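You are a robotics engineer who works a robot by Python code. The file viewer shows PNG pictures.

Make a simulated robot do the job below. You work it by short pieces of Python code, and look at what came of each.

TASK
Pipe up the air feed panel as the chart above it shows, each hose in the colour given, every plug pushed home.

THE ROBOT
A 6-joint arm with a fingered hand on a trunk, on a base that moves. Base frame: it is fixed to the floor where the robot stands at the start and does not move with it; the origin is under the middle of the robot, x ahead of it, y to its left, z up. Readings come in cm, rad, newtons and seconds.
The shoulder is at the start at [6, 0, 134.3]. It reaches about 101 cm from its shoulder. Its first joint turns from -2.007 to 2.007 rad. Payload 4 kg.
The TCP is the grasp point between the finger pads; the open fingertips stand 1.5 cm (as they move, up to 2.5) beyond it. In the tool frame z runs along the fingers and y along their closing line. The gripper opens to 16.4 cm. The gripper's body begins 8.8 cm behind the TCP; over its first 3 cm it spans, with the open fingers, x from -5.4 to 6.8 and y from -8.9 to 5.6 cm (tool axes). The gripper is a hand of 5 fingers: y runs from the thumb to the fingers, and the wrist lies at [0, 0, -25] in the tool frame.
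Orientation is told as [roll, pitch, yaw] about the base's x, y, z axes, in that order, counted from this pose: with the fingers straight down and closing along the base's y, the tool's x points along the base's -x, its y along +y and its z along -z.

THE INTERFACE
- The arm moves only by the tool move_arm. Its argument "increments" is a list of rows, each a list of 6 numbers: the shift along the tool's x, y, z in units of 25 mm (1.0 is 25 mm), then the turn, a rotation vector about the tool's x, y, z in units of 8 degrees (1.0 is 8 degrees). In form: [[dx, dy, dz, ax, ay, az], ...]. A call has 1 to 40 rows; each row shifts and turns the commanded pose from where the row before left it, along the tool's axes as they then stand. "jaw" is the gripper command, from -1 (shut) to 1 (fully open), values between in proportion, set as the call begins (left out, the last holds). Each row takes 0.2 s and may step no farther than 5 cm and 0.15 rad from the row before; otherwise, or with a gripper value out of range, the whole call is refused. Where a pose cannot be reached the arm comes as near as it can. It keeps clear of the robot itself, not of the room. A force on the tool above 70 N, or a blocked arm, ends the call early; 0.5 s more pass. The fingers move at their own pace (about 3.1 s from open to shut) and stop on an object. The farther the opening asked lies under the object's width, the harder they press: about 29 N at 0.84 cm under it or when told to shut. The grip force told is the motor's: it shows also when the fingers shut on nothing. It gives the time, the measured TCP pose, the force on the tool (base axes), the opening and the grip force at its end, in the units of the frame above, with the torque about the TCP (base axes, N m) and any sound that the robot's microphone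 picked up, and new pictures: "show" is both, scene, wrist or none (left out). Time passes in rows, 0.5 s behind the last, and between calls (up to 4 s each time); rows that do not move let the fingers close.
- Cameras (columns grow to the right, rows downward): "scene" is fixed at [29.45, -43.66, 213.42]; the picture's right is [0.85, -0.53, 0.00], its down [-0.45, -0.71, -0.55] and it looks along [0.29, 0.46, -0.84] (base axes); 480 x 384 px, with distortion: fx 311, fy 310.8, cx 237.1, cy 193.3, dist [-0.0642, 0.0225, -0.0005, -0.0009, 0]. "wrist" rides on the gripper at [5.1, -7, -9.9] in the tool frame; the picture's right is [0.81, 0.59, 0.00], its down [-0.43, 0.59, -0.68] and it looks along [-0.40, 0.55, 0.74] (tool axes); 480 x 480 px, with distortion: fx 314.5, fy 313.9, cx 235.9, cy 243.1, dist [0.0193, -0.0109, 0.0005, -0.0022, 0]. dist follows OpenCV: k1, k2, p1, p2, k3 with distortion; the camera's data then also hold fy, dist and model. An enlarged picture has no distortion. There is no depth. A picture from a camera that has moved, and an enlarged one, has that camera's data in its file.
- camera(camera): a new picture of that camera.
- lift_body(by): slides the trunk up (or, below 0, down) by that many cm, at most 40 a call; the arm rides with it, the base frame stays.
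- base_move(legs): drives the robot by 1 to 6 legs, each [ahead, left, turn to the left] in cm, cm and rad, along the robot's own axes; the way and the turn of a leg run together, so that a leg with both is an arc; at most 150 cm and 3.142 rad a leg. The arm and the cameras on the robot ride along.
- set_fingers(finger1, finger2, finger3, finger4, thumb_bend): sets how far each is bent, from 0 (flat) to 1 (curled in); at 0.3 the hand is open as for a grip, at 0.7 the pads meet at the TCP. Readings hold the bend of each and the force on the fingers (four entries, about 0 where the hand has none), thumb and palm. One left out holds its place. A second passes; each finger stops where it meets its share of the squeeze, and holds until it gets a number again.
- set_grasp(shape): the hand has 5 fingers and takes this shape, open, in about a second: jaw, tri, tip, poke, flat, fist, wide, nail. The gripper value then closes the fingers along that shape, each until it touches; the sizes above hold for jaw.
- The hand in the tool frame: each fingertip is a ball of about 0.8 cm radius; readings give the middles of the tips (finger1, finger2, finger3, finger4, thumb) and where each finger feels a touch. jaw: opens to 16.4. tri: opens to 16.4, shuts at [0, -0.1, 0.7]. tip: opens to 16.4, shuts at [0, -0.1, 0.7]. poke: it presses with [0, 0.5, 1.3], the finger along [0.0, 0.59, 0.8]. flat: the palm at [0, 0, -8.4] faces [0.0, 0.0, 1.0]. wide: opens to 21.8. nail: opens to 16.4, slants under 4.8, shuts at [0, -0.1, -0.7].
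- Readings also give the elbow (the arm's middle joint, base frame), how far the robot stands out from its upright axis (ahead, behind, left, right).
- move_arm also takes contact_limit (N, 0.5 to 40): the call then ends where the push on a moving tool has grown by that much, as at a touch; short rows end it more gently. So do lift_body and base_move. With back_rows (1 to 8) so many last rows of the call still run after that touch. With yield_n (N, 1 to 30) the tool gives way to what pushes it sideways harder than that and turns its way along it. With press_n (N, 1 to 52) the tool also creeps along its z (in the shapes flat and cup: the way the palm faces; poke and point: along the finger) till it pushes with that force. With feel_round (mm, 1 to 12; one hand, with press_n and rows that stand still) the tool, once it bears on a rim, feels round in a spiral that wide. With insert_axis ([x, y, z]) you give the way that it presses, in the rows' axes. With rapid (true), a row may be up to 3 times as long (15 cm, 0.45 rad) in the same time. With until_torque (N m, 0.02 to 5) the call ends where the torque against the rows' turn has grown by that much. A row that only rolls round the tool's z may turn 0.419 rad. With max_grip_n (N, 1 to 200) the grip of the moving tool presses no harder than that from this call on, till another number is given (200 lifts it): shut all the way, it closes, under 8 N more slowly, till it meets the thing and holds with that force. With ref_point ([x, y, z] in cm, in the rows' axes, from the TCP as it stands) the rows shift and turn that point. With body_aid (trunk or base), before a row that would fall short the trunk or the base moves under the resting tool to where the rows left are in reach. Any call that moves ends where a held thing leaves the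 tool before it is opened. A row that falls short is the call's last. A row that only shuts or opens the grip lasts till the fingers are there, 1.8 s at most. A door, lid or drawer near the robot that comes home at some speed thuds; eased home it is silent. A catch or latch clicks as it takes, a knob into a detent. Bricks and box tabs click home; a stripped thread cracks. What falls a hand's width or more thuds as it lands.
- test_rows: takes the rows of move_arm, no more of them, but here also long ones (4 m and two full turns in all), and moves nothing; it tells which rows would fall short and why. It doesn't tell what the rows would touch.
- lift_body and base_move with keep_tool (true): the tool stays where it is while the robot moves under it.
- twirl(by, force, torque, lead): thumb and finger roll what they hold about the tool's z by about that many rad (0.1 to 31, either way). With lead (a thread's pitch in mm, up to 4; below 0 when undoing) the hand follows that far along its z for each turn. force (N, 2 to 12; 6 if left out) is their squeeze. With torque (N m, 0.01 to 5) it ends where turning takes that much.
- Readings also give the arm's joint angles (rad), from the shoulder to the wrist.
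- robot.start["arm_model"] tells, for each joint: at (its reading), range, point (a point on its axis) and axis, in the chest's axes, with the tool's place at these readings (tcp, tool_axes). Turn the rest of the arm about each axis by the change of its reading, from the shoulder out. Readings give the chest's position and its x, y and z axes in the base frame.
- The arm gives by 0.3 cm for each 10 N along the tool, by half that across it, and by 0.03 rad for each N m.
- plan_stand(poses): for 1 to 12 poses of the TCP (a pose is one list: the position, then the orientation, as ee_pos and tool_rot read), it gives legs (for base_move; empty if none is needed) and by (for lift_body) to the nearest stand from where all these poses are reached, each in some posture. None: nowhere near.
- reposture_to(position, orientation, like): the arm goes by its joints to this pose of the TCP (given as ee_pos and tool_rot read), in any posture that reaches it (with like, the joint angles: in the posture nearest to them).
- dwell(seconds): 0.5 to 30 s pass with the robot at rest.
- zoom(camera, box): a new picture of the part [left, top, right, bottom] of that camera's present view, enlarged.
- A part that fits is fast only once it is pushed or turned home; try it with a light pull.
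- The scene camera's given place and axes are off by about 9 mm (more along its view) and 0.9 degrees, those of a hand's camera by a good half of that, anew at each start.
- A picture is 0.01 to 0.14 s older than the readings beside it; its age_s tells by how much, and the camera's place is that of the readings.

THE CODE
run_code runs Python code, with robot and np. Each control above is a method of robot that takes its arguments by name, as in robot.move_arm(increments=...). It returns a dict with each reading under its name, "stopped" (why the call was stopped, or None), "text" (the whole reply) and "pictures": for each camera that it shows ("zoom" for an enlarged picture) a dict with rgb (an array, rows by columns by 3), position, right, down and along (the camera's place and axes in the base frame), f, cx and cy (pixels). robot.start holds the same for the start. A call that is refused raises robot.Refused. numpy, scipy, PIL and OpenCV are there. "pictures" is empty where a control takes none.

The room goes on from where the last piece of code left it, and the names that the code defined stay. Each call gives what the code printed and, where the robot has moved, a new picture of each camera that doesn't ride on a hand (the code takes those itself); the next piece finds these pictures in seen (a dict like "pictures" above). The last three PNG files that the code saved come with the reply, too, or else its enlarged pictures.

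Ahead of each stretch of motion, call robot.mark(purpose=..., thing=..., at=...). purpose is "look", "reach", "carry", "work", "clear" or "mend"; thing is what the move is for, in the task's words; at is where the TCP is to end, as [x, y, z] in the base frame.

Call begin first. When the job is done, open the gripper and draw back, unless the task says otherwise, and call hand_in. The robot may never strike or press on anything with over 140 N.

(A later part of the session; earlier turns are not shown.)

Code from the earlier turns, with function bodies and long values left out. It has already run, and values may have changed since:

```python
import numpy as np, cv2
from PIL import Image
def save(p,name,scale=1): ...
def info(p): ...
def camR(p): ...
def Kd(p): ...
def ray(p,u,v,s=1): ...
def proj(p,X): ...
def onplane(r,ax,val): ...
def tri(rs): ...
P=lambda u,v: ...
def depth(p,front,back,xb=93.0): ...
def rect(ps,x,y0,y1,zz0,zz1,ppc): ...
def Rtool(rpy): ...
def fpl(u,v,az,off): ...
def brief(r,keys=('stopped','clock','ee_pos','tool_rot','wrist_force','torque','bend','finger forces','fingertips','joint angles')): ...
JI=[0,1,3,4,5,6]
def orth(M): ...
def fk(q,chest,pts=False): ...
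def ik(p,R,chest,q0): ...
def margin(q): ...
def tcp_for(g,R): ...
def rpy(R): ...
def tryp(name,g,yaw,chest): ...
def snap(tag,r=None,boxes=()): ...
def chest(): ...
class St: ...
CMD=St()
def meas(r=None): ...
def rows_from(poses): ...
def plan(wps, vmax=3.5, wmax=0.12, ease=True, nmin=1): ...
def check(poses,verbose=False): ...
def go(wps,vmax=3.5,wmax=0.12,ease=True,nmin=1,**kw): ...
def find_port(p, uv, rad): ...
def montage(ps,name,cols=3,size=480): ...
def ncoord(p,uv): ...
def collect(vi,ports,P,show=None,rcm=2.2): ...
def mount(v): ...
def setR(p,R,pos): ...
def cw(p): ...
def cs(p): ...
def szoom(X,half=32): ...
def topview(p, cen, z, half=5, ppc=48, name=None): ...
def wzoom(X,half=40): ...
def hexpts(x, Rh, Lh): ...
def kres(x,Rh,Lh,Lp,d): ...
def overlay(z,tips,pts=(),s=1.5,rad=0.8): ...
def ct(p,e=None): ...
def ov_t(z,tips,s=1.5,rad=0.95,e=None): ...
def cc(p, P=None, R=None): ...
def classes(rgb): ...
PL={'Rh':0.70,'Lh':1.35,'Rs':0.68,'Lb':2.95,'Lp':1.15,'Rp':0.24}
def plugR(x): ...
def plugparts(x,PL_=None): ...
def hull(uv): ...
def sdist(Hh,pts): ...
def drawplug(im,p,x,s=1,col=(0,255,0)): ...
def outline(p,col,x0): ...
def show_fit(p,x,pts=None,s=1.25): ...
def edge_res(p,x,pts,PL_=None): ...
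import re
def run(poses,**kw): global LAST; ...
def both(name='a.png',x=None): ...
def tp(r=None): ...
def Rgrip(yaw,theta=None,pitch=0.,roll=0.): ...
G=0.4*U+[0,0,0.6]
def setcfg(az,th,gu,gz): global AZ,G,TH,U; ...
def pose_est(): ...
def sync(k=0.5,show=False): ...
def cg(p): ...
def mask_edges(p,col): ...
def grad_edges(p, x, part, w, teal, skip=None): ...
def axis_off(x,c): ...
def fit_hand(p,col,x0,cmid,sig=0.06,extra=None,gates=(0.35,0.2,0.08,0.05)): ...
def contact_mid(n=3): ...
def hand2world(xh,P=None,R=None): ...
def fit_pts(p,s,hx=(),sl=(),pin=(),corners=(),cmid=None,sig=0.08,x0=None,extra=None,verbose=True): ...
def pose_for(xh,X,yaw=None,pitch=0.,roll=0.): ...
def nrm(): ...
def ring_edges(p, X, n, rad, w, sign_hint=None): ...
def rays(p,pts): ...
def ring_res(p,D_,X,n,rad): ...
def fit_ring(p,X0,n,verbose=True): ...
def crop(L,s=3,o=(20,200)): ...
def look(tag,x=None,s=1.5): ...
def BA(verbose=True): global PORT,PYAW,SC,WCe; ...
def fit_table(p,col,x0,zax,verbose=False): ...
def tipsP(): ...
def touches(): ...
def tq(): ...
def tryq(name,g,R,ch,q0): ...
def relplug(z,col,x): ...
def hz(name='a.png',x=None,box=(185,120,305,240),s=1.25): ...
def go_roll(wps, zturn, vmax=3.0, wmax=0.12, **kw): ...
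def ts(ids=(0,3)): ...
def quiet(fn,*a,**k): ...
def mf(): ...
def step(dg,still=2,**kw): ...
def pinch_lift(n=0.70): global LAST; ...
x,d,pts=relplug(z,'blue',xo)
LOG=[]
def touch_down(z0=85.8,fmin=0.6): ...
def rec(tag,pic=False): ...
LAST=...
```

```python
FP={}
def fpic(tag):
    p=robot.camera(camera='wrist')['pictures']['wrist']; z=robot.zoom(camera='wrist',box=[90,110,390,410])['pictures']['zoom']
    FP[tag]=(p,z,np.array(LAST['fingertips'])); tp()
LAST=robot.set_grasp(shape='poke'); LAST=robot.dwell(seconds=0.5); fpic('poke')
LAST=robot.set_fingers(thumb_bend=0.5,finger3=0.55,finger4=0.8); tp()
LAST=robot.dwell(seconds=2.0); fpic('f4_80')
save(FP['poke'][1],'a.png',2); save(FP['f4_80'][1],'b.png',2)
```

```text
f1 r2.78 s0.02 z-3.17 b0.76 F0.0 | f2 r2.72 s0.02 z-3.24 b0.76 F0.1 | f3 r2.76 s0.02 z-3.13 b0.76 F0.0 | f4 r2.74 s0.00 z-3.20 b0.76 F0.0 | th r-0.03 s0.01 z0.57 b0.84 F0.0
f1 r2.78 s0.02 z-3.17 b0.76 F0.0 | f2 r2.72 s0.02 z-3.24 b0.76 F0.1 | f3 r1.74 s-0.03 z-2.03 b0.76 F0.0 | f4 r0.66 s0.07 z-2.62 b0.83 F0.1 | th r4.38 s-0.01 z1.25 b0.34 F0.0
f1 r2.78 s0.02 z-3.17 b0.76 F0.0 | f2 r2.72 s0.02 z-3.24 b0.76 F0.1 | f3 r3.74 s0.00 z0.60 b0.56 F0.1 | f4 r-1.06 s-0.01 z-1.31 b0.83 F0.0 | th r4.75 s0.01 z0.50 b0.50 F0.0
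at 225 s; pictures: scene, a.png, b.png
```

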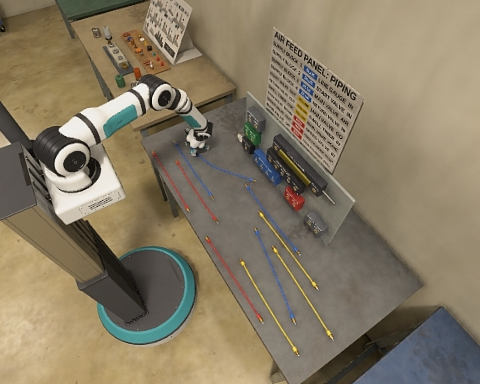

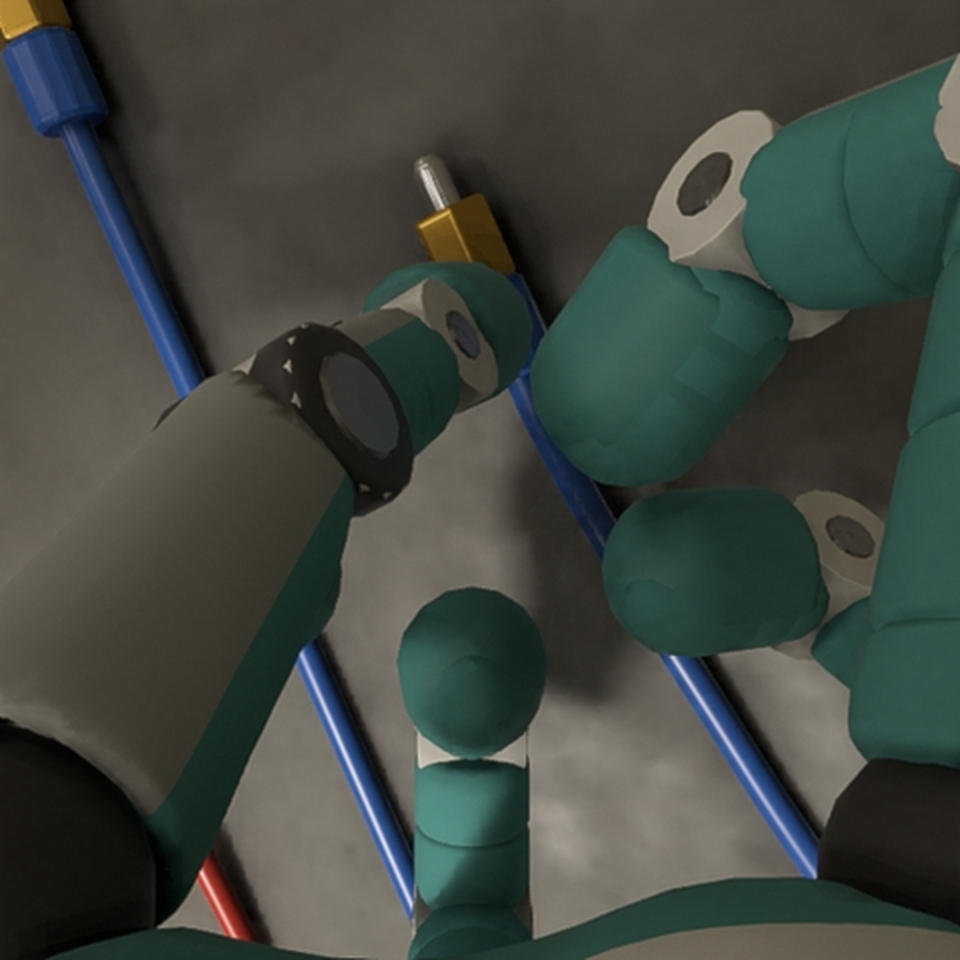

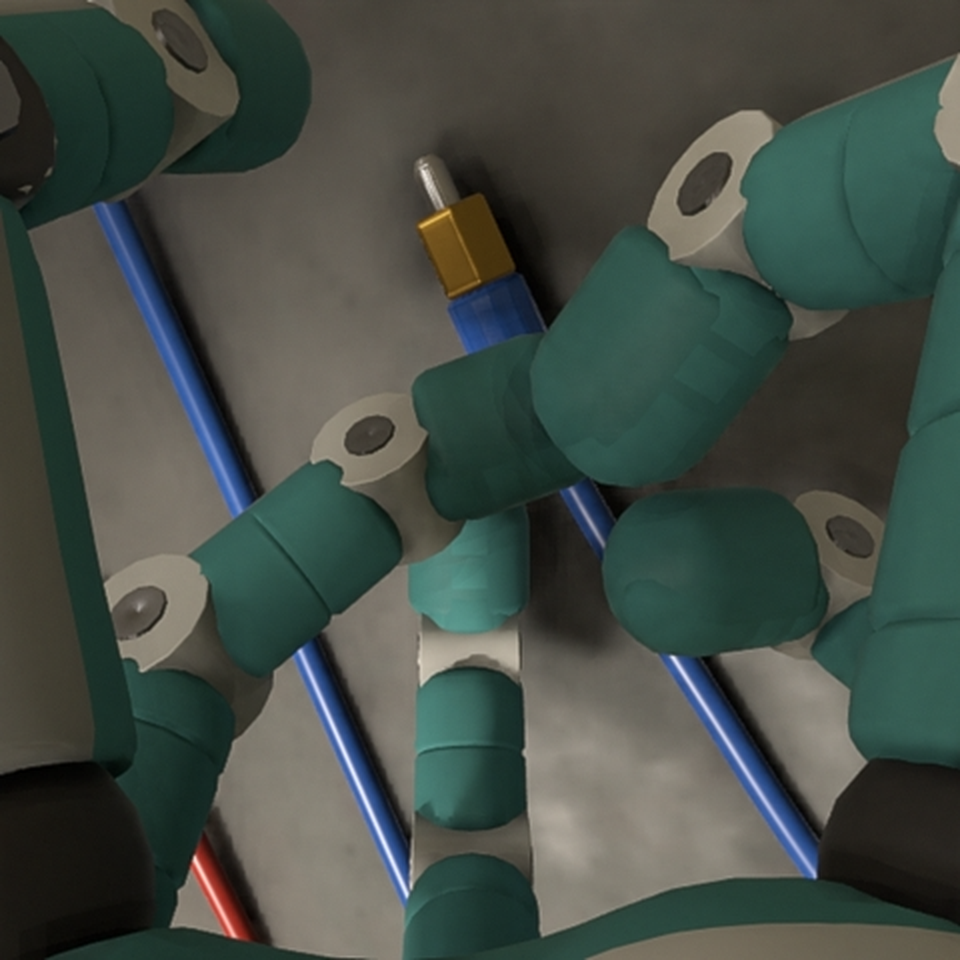

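```python
def cap(tag,uv,az,off,s=2):
    c=ct(FP[tag][1]); o,d=ray(c,(uv[0]+.5)/s-.5,(uv[1]+.5)/s-.5); e=np.array([np.cos(np.radians(az)),np.sin(np.radians(az)),0]); n=np.array([-e[1],e[0],0])
    sg=np.sign(n@o); t=(sg*off-n@o)/(n@d); P=o+t*d; return np.array([P@e,P[2]]).round(2)
print(FP['poke'][1]['f'],FP['poke'][1]['cx'],FP['poke'][1]['cy'])
for off in (0.7,0.8,0.9):
    print(off,'f4 DIP',cap('f4_80',(369,435),198,off),'PIP',cap('f4_80',(139,613),198,off+.1),'| f1 tuck DIP',cap('poke',(704,184),-18,off),'| f2 tuck DIP',cap('poke',(849,537),54,off),'| th poke DIP',cap('poke',(462,333),-90,off),'PIP',cap('poke',(362,403),-90,off+.2))
LAST=robot.dwell(seconds=1.5); fpic('f4_80b'); save(FP['f4_80b'][1],'b.png',2)
```

```text
504.2 232.6 213.3
0.7 f4 DIP [ 1.23 -1.41] PIP [ 3.9  -3.63] | f1 tuck DIP [ 4.64 -1.96] | f2 tuck DIP [ 4.84 -2.18] | th poke DIP [ 1.29 -0.81] PIP [ 3.12 -3.9 ]
0.8 f4 DIP [ 1.18 -1.52] PIP [ 3.82 -3.72] | f1 tuck DIP [ 4.7  -2.14] | f2 tuck DIP [ 4.74 -2.29] | th poke DIP [ 1.43 -1.03] PIP [ 3.22 -4.06]
0.9 f4 DIP [ 1.13 -1.64] PIP [ 3.74 -3.81] | f1 tuck DIP [ 4.75 -2.32] | f2 tuck DIP [ 4.64 -2.4 ] | th poke DIP [ 1.57 -1.25] PIP [ 3.33 -4.21]
f1 r2.78 s0.02 z-3.17 b0.76 F0.1 | f2 r2.72 s0.02 z-3.24 b0.76 F0.0 | f3 r3.84 s0.10 z0.76 b0.55 F0.1 | f4 r-0.75 s-0.11 z-0.88 b0.80 F0.1 | th r4.90 s-0.05 z0.62 b0.50 F0.0
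at 226 s; pictures: scene, b.png
```

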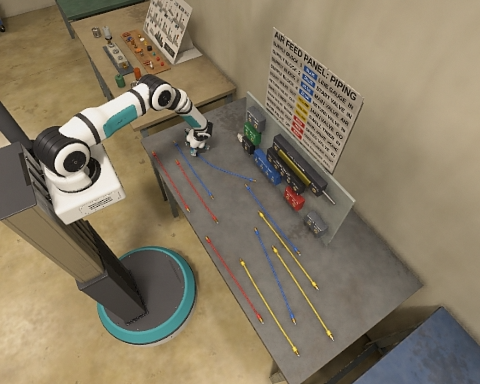

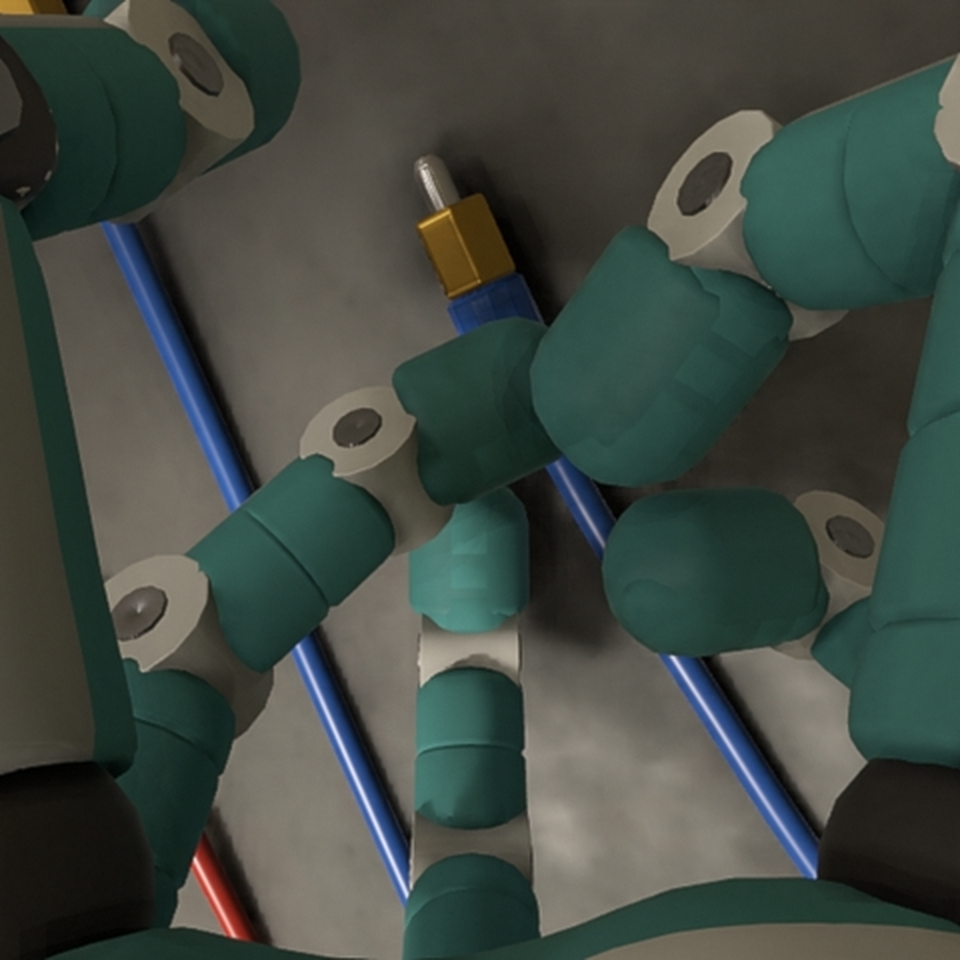

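```python
import linecache
ks=sorted([k for k in linecache.cache if re.fullmatch(r'code\d+',k)],key=lambda s:int(s[4:]))
print(ks[:3],ks[-3:],len(ks))
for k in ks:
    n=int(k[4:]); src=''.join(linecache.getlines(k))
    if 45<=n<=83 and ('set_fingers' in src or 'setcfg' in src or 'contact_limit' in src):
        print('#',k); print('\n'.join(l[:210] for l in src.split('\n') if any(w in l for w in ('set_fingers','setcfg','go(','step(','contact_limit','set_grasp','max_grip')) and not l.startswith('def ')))
```

```text
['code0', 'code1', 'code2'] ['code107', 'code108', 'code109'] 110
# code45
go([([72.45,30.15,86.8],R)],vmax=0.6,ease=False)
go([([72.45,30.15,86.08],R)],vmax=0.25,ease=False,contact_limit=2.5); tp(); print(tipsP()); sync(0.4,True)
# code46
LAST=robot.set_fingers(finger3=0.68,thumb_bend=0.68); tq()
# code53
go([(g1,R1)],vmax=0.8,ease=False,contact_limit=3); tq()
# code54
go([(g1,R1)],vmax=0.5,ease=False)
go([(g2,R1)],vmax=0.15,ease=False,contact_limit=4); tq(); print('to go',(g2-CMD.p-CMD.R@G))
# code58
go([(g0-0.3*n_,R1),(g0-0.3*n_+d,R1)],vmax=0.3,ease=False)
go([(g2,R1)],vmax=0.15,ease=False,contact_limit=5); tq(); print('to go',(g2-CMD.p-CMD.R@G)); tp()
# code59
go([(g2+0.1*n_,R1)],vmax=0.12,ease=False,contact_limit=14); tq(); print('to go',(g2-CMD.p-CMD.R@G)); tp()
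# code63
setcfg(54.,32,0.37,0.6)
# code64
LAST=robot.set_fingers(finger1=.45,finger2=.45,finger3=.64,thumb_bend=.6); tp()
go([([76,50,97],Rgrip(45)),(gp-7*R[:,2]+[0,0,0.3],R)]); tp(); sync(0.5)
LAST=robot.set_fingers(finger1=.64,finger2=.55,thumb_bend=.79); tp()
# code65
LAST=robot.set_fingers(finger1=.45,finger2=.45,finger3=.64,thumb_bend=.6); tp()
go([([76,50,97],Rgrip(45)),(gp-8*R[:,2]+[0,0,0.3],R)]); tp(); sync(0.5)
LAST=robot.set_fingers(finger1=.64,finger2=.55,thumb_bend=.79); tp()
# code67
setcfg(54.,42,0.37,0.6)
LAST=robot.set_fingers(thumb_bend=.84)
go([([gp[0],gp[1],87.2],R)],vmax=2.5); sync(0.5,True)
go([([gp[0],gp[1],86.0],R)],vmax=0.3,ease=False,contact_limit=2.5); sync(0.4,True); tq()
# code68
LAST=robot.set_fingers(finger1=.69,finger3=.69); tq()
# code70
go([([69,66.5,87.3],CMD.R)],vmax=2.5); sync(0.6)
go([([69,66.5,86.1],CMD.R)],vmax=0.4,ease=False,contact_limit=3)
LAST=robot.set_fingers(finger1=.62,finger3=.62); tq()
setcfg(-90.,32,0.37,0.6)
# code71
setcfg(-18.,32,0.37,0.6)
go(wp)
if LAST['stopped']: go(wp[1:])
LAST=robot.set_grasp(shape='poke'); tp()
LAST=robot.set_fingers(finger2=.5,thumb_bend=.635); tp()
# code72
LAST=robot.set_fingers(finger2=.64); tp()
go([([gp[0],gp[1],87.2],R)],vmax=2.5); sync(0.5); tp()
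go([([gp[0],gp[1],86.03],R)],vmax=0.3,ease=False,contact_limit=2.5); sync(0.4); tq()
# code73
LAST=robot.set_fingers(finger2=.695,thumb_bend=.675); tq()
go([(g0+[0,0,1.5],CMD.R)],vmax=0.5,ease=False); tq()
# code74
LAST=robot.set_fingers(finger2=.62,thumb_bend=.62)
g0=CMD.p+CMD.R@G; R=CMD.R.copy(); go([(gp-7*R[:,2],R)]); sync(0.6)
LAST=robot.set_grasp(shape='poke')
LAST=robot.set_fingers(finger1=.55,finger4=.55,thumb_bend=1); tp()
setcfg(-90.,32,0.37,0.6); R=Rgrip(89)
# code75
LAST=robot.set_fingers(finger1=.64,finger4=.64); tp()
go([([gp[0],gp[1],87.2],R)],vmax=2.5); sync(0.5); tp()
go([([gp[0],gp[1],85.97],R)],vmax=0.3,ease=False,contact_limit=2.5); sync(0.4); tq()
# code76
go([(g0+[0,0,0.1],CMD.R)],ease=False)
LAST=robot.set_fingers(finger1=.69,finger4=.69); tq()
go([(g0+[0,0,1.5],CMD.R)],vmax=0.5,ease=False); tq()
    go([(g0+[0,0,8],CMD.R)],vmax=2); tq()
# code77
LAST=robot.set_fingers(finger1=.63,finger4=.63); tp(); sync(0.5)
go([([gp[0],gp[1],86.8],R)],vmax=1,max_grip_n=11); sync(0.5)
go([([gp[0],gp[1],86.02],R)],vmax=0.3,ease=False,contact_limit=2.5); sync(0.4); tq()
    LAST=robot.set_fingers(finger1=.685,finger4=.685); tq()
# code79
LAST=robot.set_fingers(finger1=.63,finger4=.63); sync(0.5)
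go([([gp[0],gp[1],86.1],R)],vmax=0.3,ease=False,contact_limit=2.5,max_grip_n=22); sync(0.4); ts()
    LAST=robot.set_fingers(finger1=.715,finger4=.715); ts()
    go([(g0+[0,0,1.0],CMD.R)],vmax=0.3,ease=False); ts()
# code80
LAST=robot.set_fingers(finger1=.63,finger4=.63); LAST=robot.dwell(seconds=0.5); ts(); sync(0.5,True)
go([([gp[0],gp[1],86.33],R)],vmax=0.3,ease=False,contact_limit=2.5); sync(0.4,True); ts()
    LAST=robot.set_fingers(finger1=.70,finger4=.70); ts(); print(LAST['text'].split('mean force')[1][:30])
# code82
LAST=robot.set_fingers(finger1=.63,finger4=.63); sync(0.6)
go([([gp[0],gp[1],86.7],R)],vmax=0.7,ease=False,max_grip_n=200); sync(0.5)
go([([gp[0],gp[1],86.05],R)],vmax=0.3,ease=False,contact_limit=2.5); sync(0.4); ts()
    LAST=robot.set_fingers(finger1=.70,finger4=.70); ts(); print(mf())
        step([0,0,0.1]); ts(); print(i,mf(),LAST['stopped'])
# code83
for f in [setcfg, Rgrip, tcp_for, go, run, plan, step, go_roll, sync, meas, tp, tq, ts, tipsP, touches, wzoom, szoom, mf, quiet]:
at 226 s; pictures: none, as the robot has not moved
```

```python
p,z=wzoom(x[:3]+[0,-1.3,0],60)
xo=x.copy(); x,d,pts=relplug(z,'blue',xo); print(x[:3],np.degrees(x[3:]))
Image.fromarray(show_fit(cc(z),x,pts,1.5)).save('a.png')
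print(PORT.keys())
g_old=CMD.p+CMD.R@G
setcfg(18.,46,-0.37,0.6)
q=np.array(LAST['joint angles'])
def showq(g,R,q0,name=''):
    qn,e=ik(tcp_for(g,R),R,chest(),q0); print(name,np.degrees(qn[JI]).round(0),'e %.2f margin %.0f'%(e,np.degrees(margin(qn)))); return qn
for dq in (1.9,-1.9):
    q0=q.copy(); q0[6]+=dq
    q1=showq([69.3,66.5,86.1],Rgrip(99),q0,'pick')
    q2=showq([80,55,94],Rgrip(50),q1,'mid'); q3=showq(PORT['GAUGE']-1.6*nrm() if 'GAUGE' in PORT else [88.5,45,93.8],Rgrip(0.7),q2,'ins')
```

```text
hex front rel G [ 2.024  0.06  -2.63 ] dyaw -7.1 e 0.007260815744404686
[69.039 68.091 85.73 ] [92.064  0.    52.851]
dict_keys(['SPEED_IN', 'SPEED_OUT', 'PUSH', 'PULL', 'START_IN', 'START_OUT', 'GO', 'DOWN', 'AIR', 'UP', 'HOME', 'GAUGE', 'S1', 'S2', 'S3', 'S4', 'RET_IN', 'RET_OUT', 'DW_IN', 'DW_OUT'])
pick [ -17.   96.   57. -108.  -48.  109.] e 0.00 margin 33
mid [-10.  78.  85. -56. -34.  92.] e 0.00 margin 47
ins [-13.  81.  78.  22. -25.  61.] e 0.00 margin 56
pick [ -17.   96.   57. -108.  -48. -251.] e 0.00 margin -79
mid [ -10.   78.   85.  -56.  -34. -268.] e 0.00 margin -96
ins [ -13.   81.   78.   22.  -25. -299.] e 0.00 margin -127
at 226 s; pictures: a.png
```

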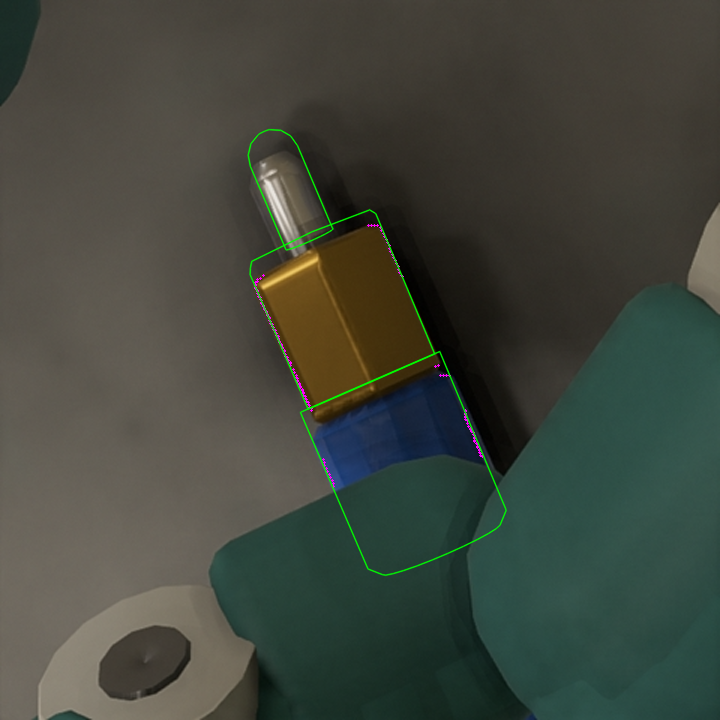

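```python
setcfg(18.,47,-0.37,0.6)
LAST=robot.set_fingers(thumb_bend=0.635,finger3=0.635); tp()
gp=np.array([69.1,66.15,87.9]); R=Rgrip(92)
robot.mark(purpose='reach',thing='blue hose plug for LINE GAUGE IN',at=list(map(float,tcp_for(gp,R))))
go_roll([([69.3,65.3,90.3],None),([69.2,65.5,90.2],None),(gp,R)],4.19); tp(); sync(0.5,True)
p,z=wzoom(x[:3]+[0,-1.3,0],60)
xo=x.copy(); x,d,pts=relplug(z,'blue',xo); print(x[:3],np.degrees(x[3:]))
Image.fromarray(np.hstack([cv2.resize(p['rgb'],None,fx=1.5,fy=1.5),show_fit(cc(z),x,pts,1.5)])).save('a.png')
```

```text
f1 r2.78 s0.02 z-3.17 b0.76 F0.0 | f2 r2.72 s0.02 z-3.24 b0.76 F0.0 | f3 r2.38 s0.00 z0.67 b0.63 F0.0 | f4 r-0.75 s-0.11 z-0.88 b0.80 F0.0 | th r2.22 s-0.01 z0.72 b0.63 F0.0
rows 34 margin 36 deg, max dq 0.13, min|q5| 37, end q [-17.  91.  67. -97. -45. 103.]
t 234.7 g [69.163 66.126 87.95 ] dp [ 0.063 -0.024  0.05 ] dr [-0.03  0.03  0.11] F [-0.4, -0.7, 1.0]
f1 r2.78 s0.02 z-3.17 b0.76 F0.0 | f2 r2.72 s0.02 z-3.24 b0.76 F0.1 | f3 r2.17 s-0.02 z0.68 b0.63 F0.1 | f4 r-0.75 s-0.11 z-0.88 b0.80 F0.1 | th r2.01 s-0.02 z0.60 b0.64 F0.1
est-cmd [ 0.063 -0.024  0.05 ] [0.173 0.088 0.163] [-0.173  0.175  0.31 ]
hex front rel G [ 1.617  0.293 -2.223] dyaw 3.4 e 0.011711564487474391
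[68.81  67.772 85.73 ] [ 95.431   0.    -46.382]
at 235 s; pictures: scene, a.png
```

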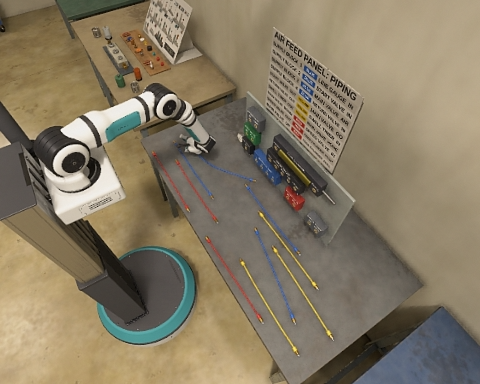

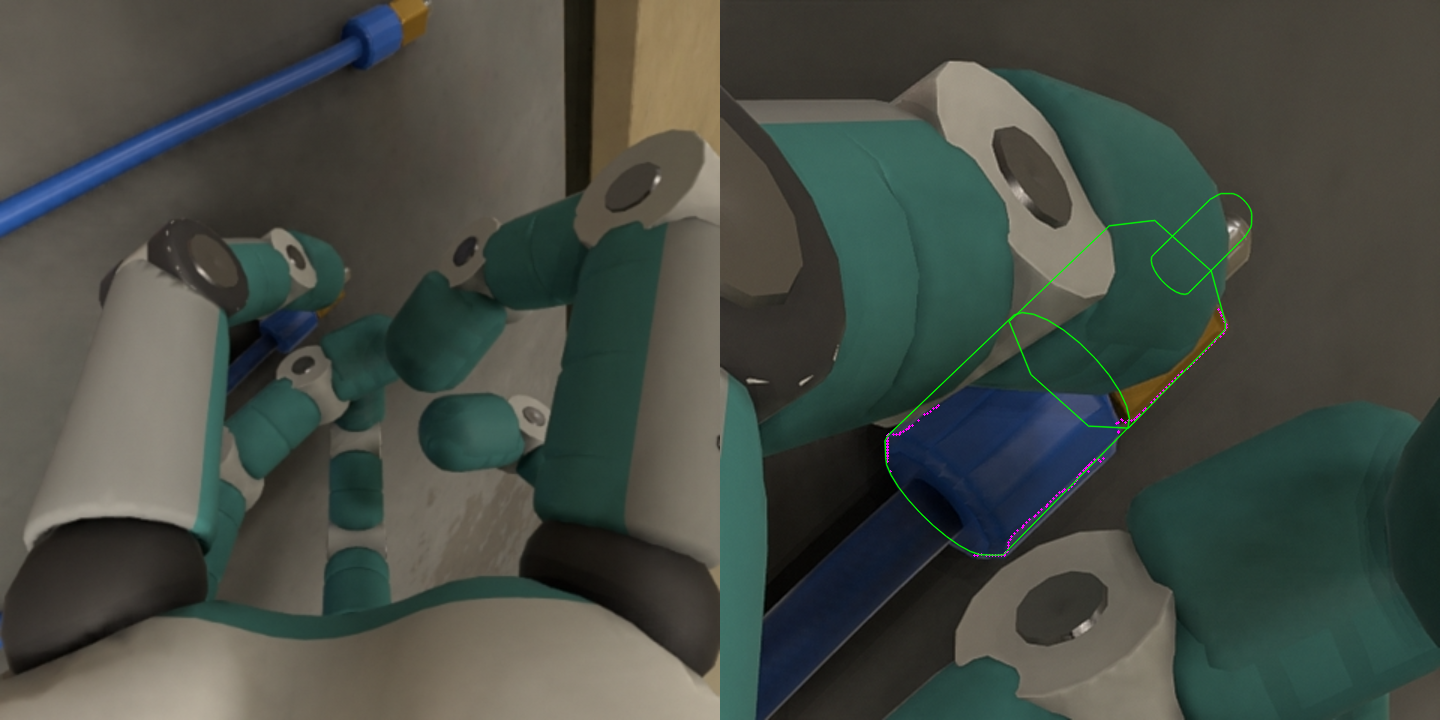

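```python
R=Rgrip(93); gp=np.array([69.0,66.08,86.7])
go([(gp,R)],vmax=0.7,ease=False)
go([([gp[0],gp[1],85.9],R)],vmax=0.25,ease=False,contact_limit=2.0); tq(); sync(0.4,True); print(CMD.p+CMD.R@G)
p,z=wzoom(x[:3]+[0,-1.3,0],60)
x2,d,pts=relplug(z,'blue',x); print(x2[:3],np.degrees(x2[3:]))
Image.fromarray(show_fit(cc(z),x2,pts,1.5)).save('a.png')
```

```text
rows 2 margin 35 deg, max dq 0.04, min|q5| 46, end q [-16.  93.  64. -99. -46. 103.]
t 235.4 g [68.958 66.116 86.78 ] dp [-0.04   0.036  0.08 ] dr [-0.04  0.17 -0.02] F [1.1, -0.1, -0.1]
rows 4 margin 35 deg, max dq 0.02, min|q5| 46, end q [-16.  94.  63. -99. -46. 104.]
STOP stopped in row 4: the force on the tool changed by as much as was asked; the commanded pose now lies on the row's line, as far along as the tool got
t 237.0 g [69.068 66.107 86.08 ] dp [0.07  0.026 0.   ] dr [0.03 0.16 0.11] F [-0.8, 1.0, 3.8]
  > touch: [-, -, [-1.47, 1.45, 1.47], -, -]
  f1 [-0.96  1.62  4.5 ] b 0.76 F 0.0 
  f2 [-1.07 -1.61  4.49] b 0.76 F 0.0 
  f3 [-0.24 -2.13 -0.17] b 0.64 F 3.4 at [ 0.24 -1.83 -1.02]
  f4 [-0.32 -0.11  1.83] b 0.8 F 0.1 
  th [-0.4   1.75  0.1 ] b 0.64 F 0.1 
est-cmd [0.07  0.026 0.   ] [ 0.079 -0.113 -0.007] [-0.217  0.182  0.256]
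[69.03  66.063 86.079]
hex front rel G [ 1.646  0.08  -0.349] dyaw -2.4 e 0.0038657660066335918
[68.863 67.702 85.73 ] [93.066  0.    49.942]
at 237 s; pictures: scene, a.png
```

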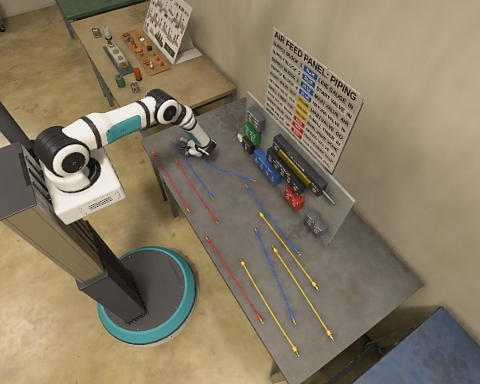

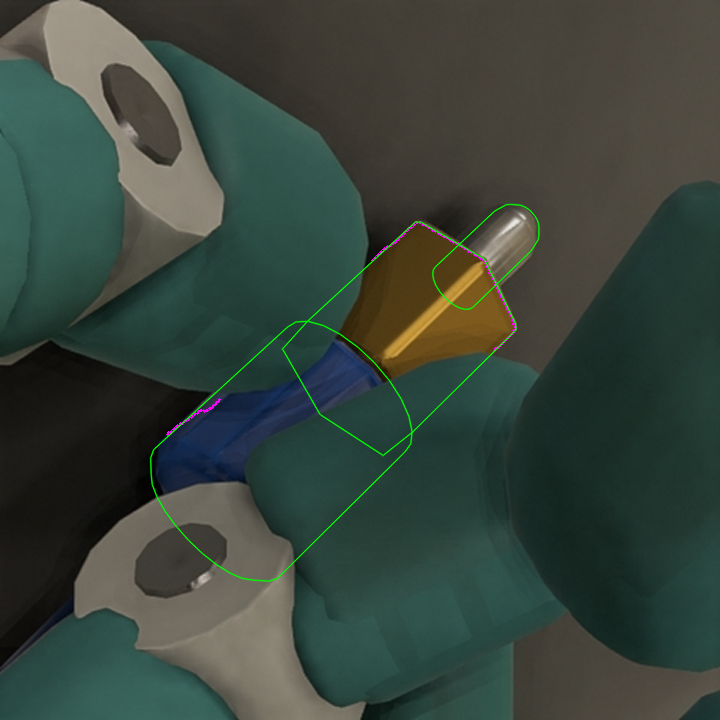

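```python
def ts(ids=(2,3,4)):
    T=tipsP();tt=touches();Rg=Rgrip(0)
    print('   '+' | '.join('%s %s b%.2f F%.1f %s'%(('f1','f2','f3','f4','th')[i],T[i],LAST['bend'][i],LAST['finger forces'][i],'' if tt[i] is None else (Rg@(np.array(tt[i])-G)).round(2)) for i in ids))
g0=CMD.p+CMD.R@G
quiet(go,[(g0+[0,0,-0.05],Rgrip(93,roll=-3))],ease=False); rec('level')
LAST=robot.set_fingers(finger3=0.68,thumb_bend=0.68); rec('shut')
LAST=robot.dwell(seconds=0.5); rec('dwell')
z=hz('a.png',None,(175,120,315,260),1.5)
```

```text
level t237.7 z 86.03 Fz 4.8 gf 2.3    f3 [-0.21 -2.17 -0.42] b0.63 F5.0 [ 0.23 -1.87 -1.35] | f4 [-0.32 -0.11  1.83] b0.80 F0.0  | th [-0.42  1.57  0.11] b0.64 F0.1 
shut t239.0 z 86.03 Fz 2.0 gf 4.6    f3 [ 0.33 -1.61 -0.13] b0.65 F3.9 [ 0.27 -1.08 -0.29] | f4 [-0.32 -0.11  1.83] b0.80 F0.0  | th [-0.29  0.66  0.4 ] b0.81 F4.8 [-0.12  0.3   0.03]
dwell t239.5 z 86.03 Fz 1.9 gf 4.5    f3 [ 0.33 -1.63 -0.2 ] b0.65 F3.4 [ 0.29 -1.04 -0.14] | f4 [-0.32 -0.11  1.83] b0.80 F0.0  | th [-0.21  0.7   0.33] b0.68 F4.6 [-0.12  0.27 -0.07]
at 239 s; pictures: scene, a.png
```

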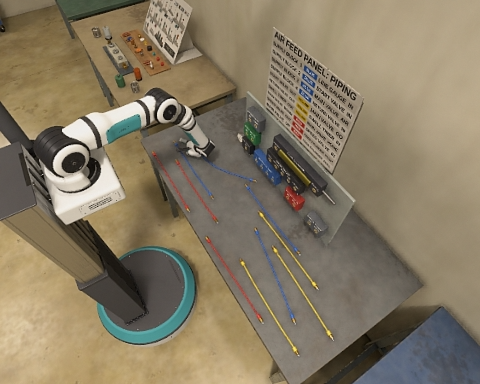

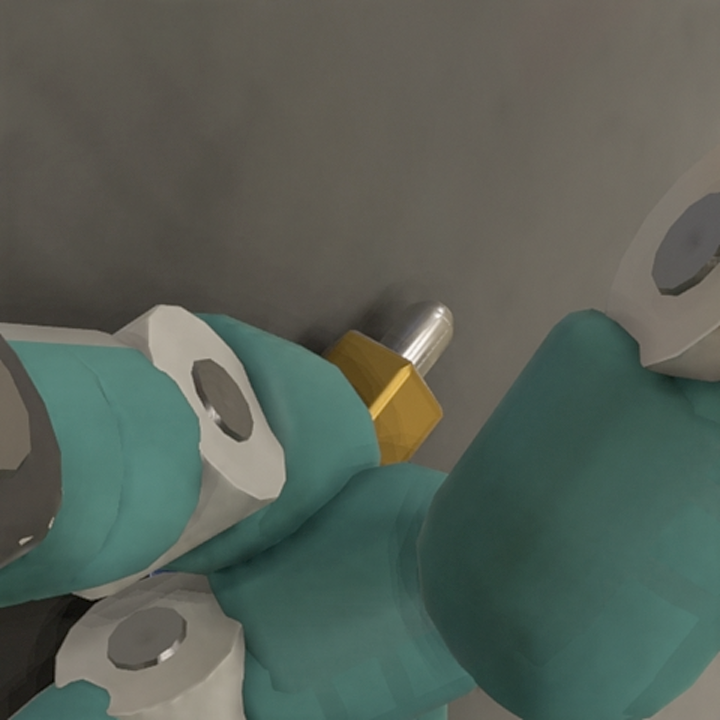

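```python
robot.mark(purpose='carry',thing='blue hose plug for LINE GAUGE IN',at=list(map(float,CMD.p+[0,0,1.5])))
for i,dz in enumerate((0.2,0.3,0.5,0.5)):
    step([0,0,dz],still=0); rec('up')
    if LAST['stopped'] or LAST['finger forces'][4]<0.5: break
z=hz('a.png',None,(175,120,315,260),1.5)
```

```text
up t239.9 z 86.23 Fz -0.8 gf 3.0    f3 [ 0.39 -1.59 -0.16] b0.65 F2.8 [ 0.21 -1.02 -0.2 ] | f4 [-0.32 -0.11  1.83] b0.80 F0.1  | th [-0.21  0.7   0.33] b0.68 F3.6 [-0.    0.22 -0.14]
up t240.4 z 86.53 Fz -0.2 gf 3.4    f3 [ 0.39 -1.59 -0.16] b0.65 F2.8 [ 0.16 -0.94 -0.25] | f4 [-0.32 -0.11  1.83] b0.80 F0.1  | th [-0.21  0.7   0.33] b0.68 F3.4 [-0.09  0.23 -0.17]
up t241.0 z 87.03 Fz 0.1 gf 3.5    f3 [ 0.39 -1.59 -0.16] b0.65 F2.8 [ 0.19 -0.98 -0.22] | f4 [-0.32 -0.11  1.83] b0.80 F0.0  | th [-0.21  0.7   0.33] b0.68 F3.4 [-0.03  0.29 -0.18]
up t241.7 z 87.53 Fz -0.6 gf 3.6    f3 [ 0.39 -1.59 -0.16] b0.65 F2.8 [ 0.23 -0.95 -0.22] | f4 [-0.32 -0.11  1.83] b0.80 F0.0  | th [-0.21  0.7   0.33] b0.68 F3.4 [ 0.03  0.31 -0.16]
at 242 s; pictures: scene, a.png
```

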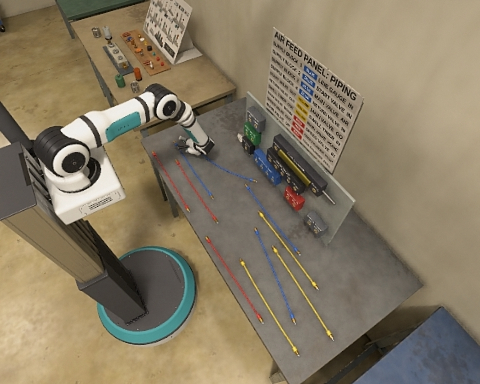

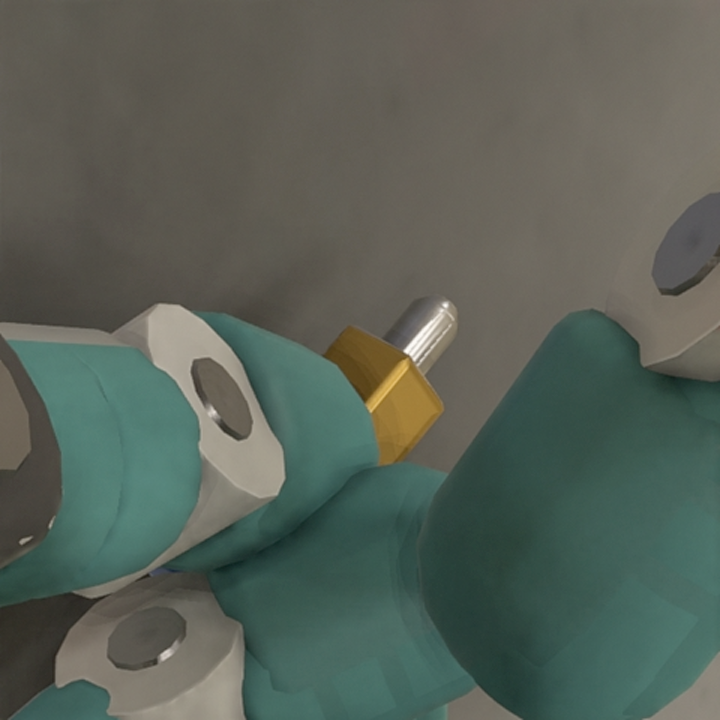

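```python
z=hz('a.png',None,(215,155,295,235),2); ZH=z
print(z['f'],z['cx'],z['cy'],z['rgb'].shape); c=cg(z); print(c['position'],c['along'])
```

```text
1884.7 125.3 528.4 (480, 480, 3)
[-6.24   8.766  9.914] [ 0.393 -0.652 -0.649]
at 242 s; pictures: a.png
```

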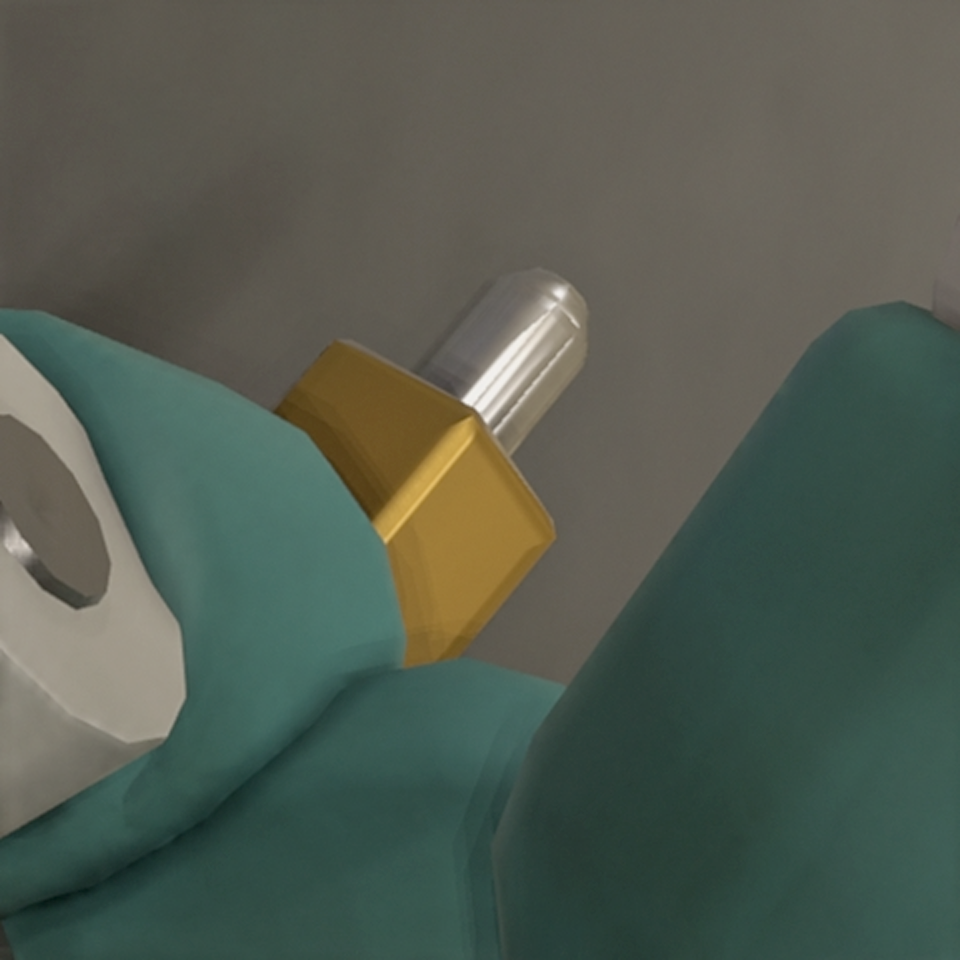

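```python
zg=cg(ZH); cm=np.array([0.1,-0.3,-0.42])
for sig in (0.05,0.2,5):
    xh,pts=fit_pts(zg,2,corners=[(338,341),(474,411),(555,535)],hx=[(276,410),(466,653),(405,370),(515,467)],pin=[(413,370),(455,323),(497,277),(535,267),(570,280),(587,310),(586,360),(550,406),(512,455)],cmid=cm,sig=sig,x0=[1.7,-0.2,-0.3,0.1,0.1,0])
    print('   tip',xh[:3]+plugR(xh)[:,0]*0.78)
    if sig==0.2: XH=xh.copy()
Image.fromarray(show_fit(zg,XH,pts,2)).save('a.png')
```

```text
cost 21.2 [ 1.948  0.15  -0.385] [ 10.2   1.1 -10.1] sd [0.037 0.036 0.043] [0.6 0.5 0.8] off [ 0.02  -0.114  0.002]
   tip [ 2.715  0.288 -0.37 ]
cost 18.4 [ 1.809  0.283 -0.222] [ 9.4  0.7 49.5] sd [0.087 0.084 0.102] [0.7 0.7 0.9] off [ 0.051 -0.291 -0.176]
   tip [ 2.578  0.411 -0.212]
cost 16.8 [ 1.712  0.376 -0.11 ] [ 8.9  0.4 49.1] sd [0.107 0.103 0.124] [0.7 0.7 1.1] off [ 0.067 -0.412 -0.298]
   tip [ 2.483  0.497 -0.105]
at 242 s; pictures: a.png
```

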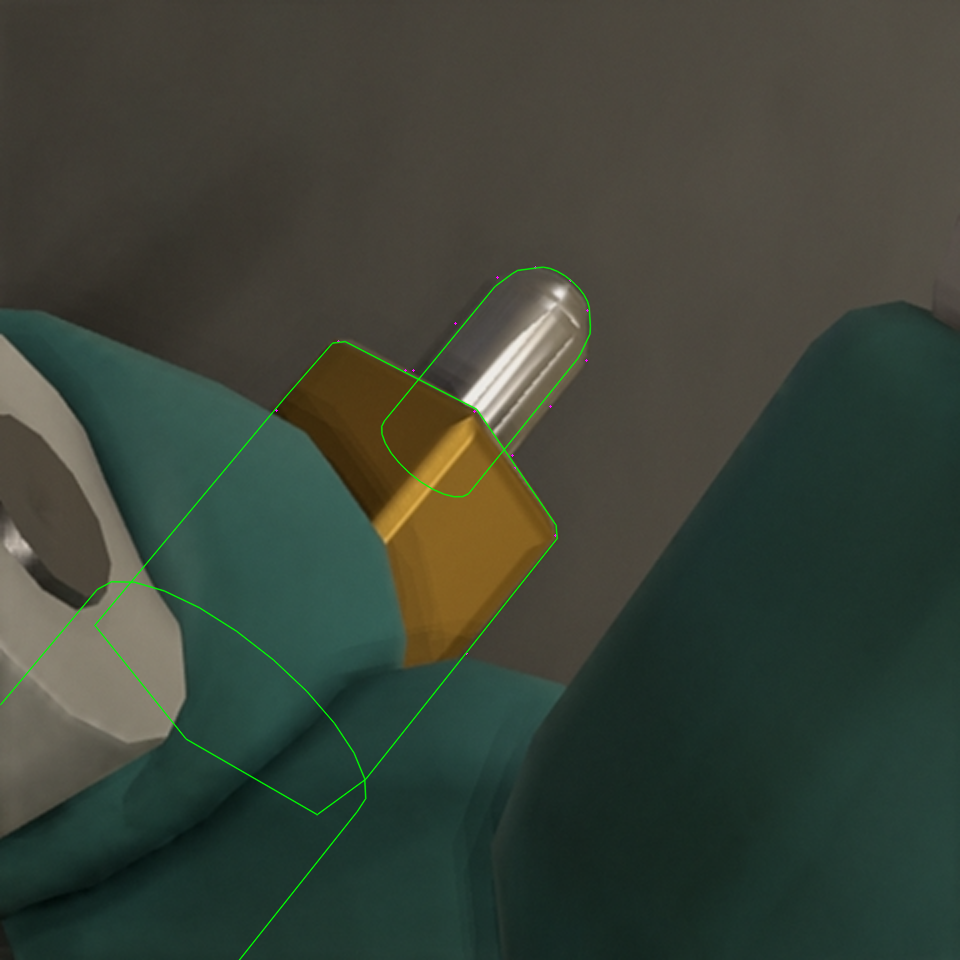

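```python
PL['Rp']=0.245
g1,R1=pose_for(XH,PORT['GAUGE']-3.2*nrm(),pitch=-1)
robot.mark(purpose='carry',thing='blue hose plug to LINE GAUGE IN',at=list(map(float,tcp_for(g1,R1))))
go([([76,57,92.5],Rgrip(48)),(g1,R1)],vmax=2.5,wmax=0.1); rec('pre'); sync(0.4,True)
p=robot.camera(camera='wrist')['pictures']['wrist']; z=robot.zoom(camera='wrist',box=[215,115,335,235])['pictures']['zoom']
Xp,rp=fit_ring(cc(z),PORT['GAUGE'],nrm()); print(Xp-PORT['GAUGE'])
im=show_fit(cg(z),XH,rp,1.5); uv=(proj(cc(z),PORT['GAUGE'])[0]+.5)*1.5; cv2.drawMarker(im,(int(uv[0]),int(uv[1])),(255,0,0),0,14)
Image.fromarray(np.hstack([cv2.resize(p['rgb'],None,fx=1.5,fy=1.5),im])).save('a.png')
```

```text
rows 20 margin 37 deg, max dq 0.16, min|q5| 30, end q [-18.  78.  84.  40. -30.  55.]
t 246.2 g [85.003 45.022 93.725] dp [-0.077  0.083 -0.094] dr [ 0.11  0.06 -0.24] F [0.8, 1.3, 0.1]
  > touch: [-, -, [-0.54, 0.78, 0.98], -, [-0.41, -0.38, 0.67]]
pre t246.2 z 93.82 Fz 0.1 gf 3.0    f3 [ 0.36 -1.41 -0.1 ] b0.65 F2.7 [ 0.34 -0.91 -0.19] | f4 [-0.32 -0.11  1.83] b0.80 F0.0  | th [-0.21  0.7   0.33] b0.68 F3.4 [-0.04  0.23 -0.15]
est-cmd [-0.077  0.083 -0.094] [-0.094 -0.079 -0.016] [-0.183  0.168  0.016]
ring [90.147 45.145 93.618] n 72 med res 1.09 sd [0.014 0.013 0.015]
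[0.043 0.163 0.077]
at 246 s; pictures: scene, a.png
```

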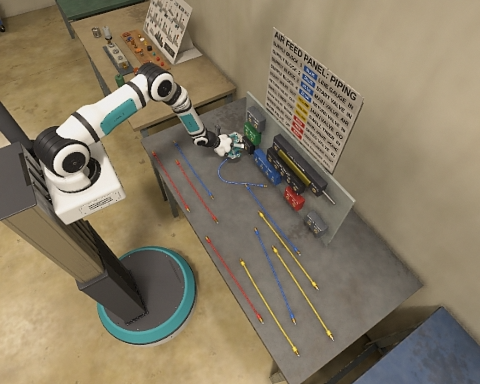

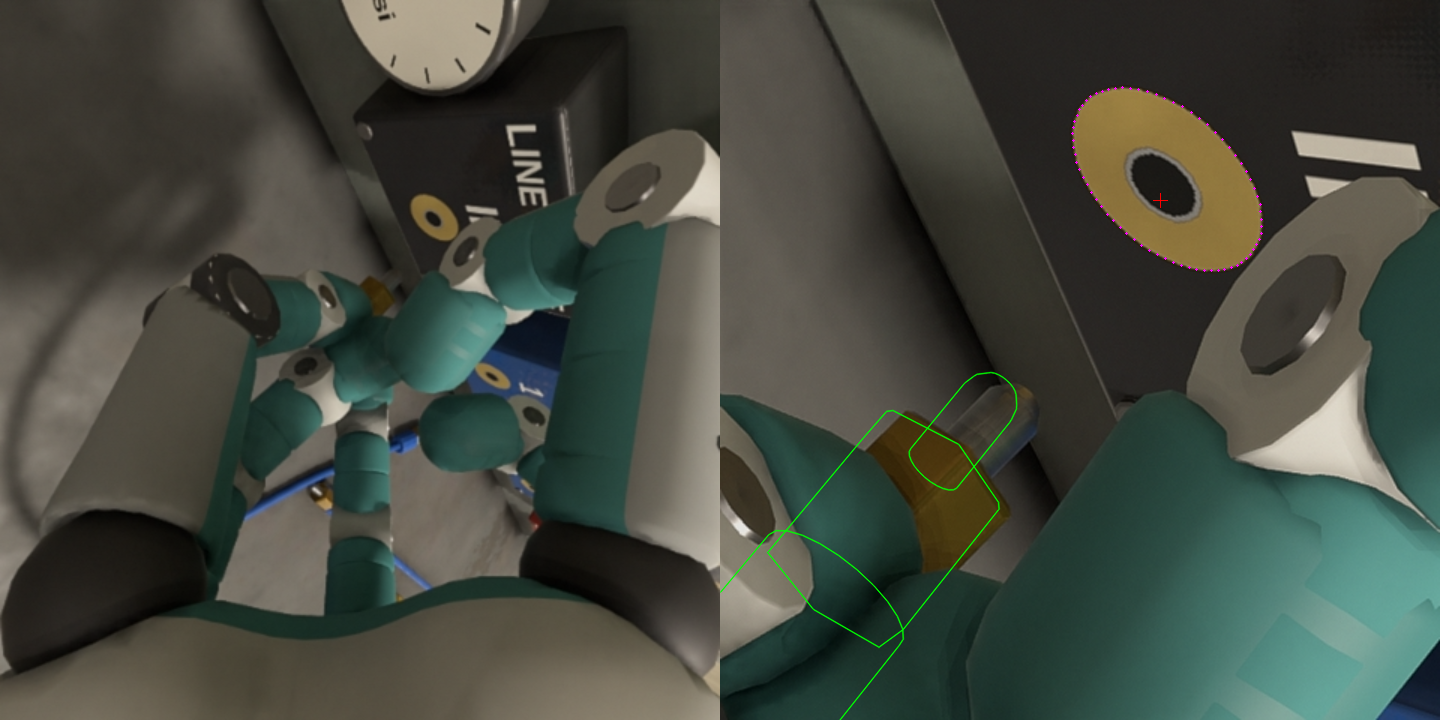

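```python
def hz2(name='a.png',box=(222,158,302,238),x=None,s=2,gam=0.55):
    z=robot.zoom(camera='wrist',box=list(box))['pictures']['zoom']; im=cv2.resize(z['rgb'],None,fx=s,fy=s,interpolation=cv2.INTER_CUBIC)
    im=(255*(im/255.)**gam).astype(np.uint8)
    if x is not None: drawplug(im,cg(z),x,s)
    if name: Image.fromarray(im).save(name)
    return z
ZH=hz2()
zs=szoom([88,45,94],20); save(zs,'b.png',1.5)
```

```text
at 246 s; pictures: a.png, b.png
```

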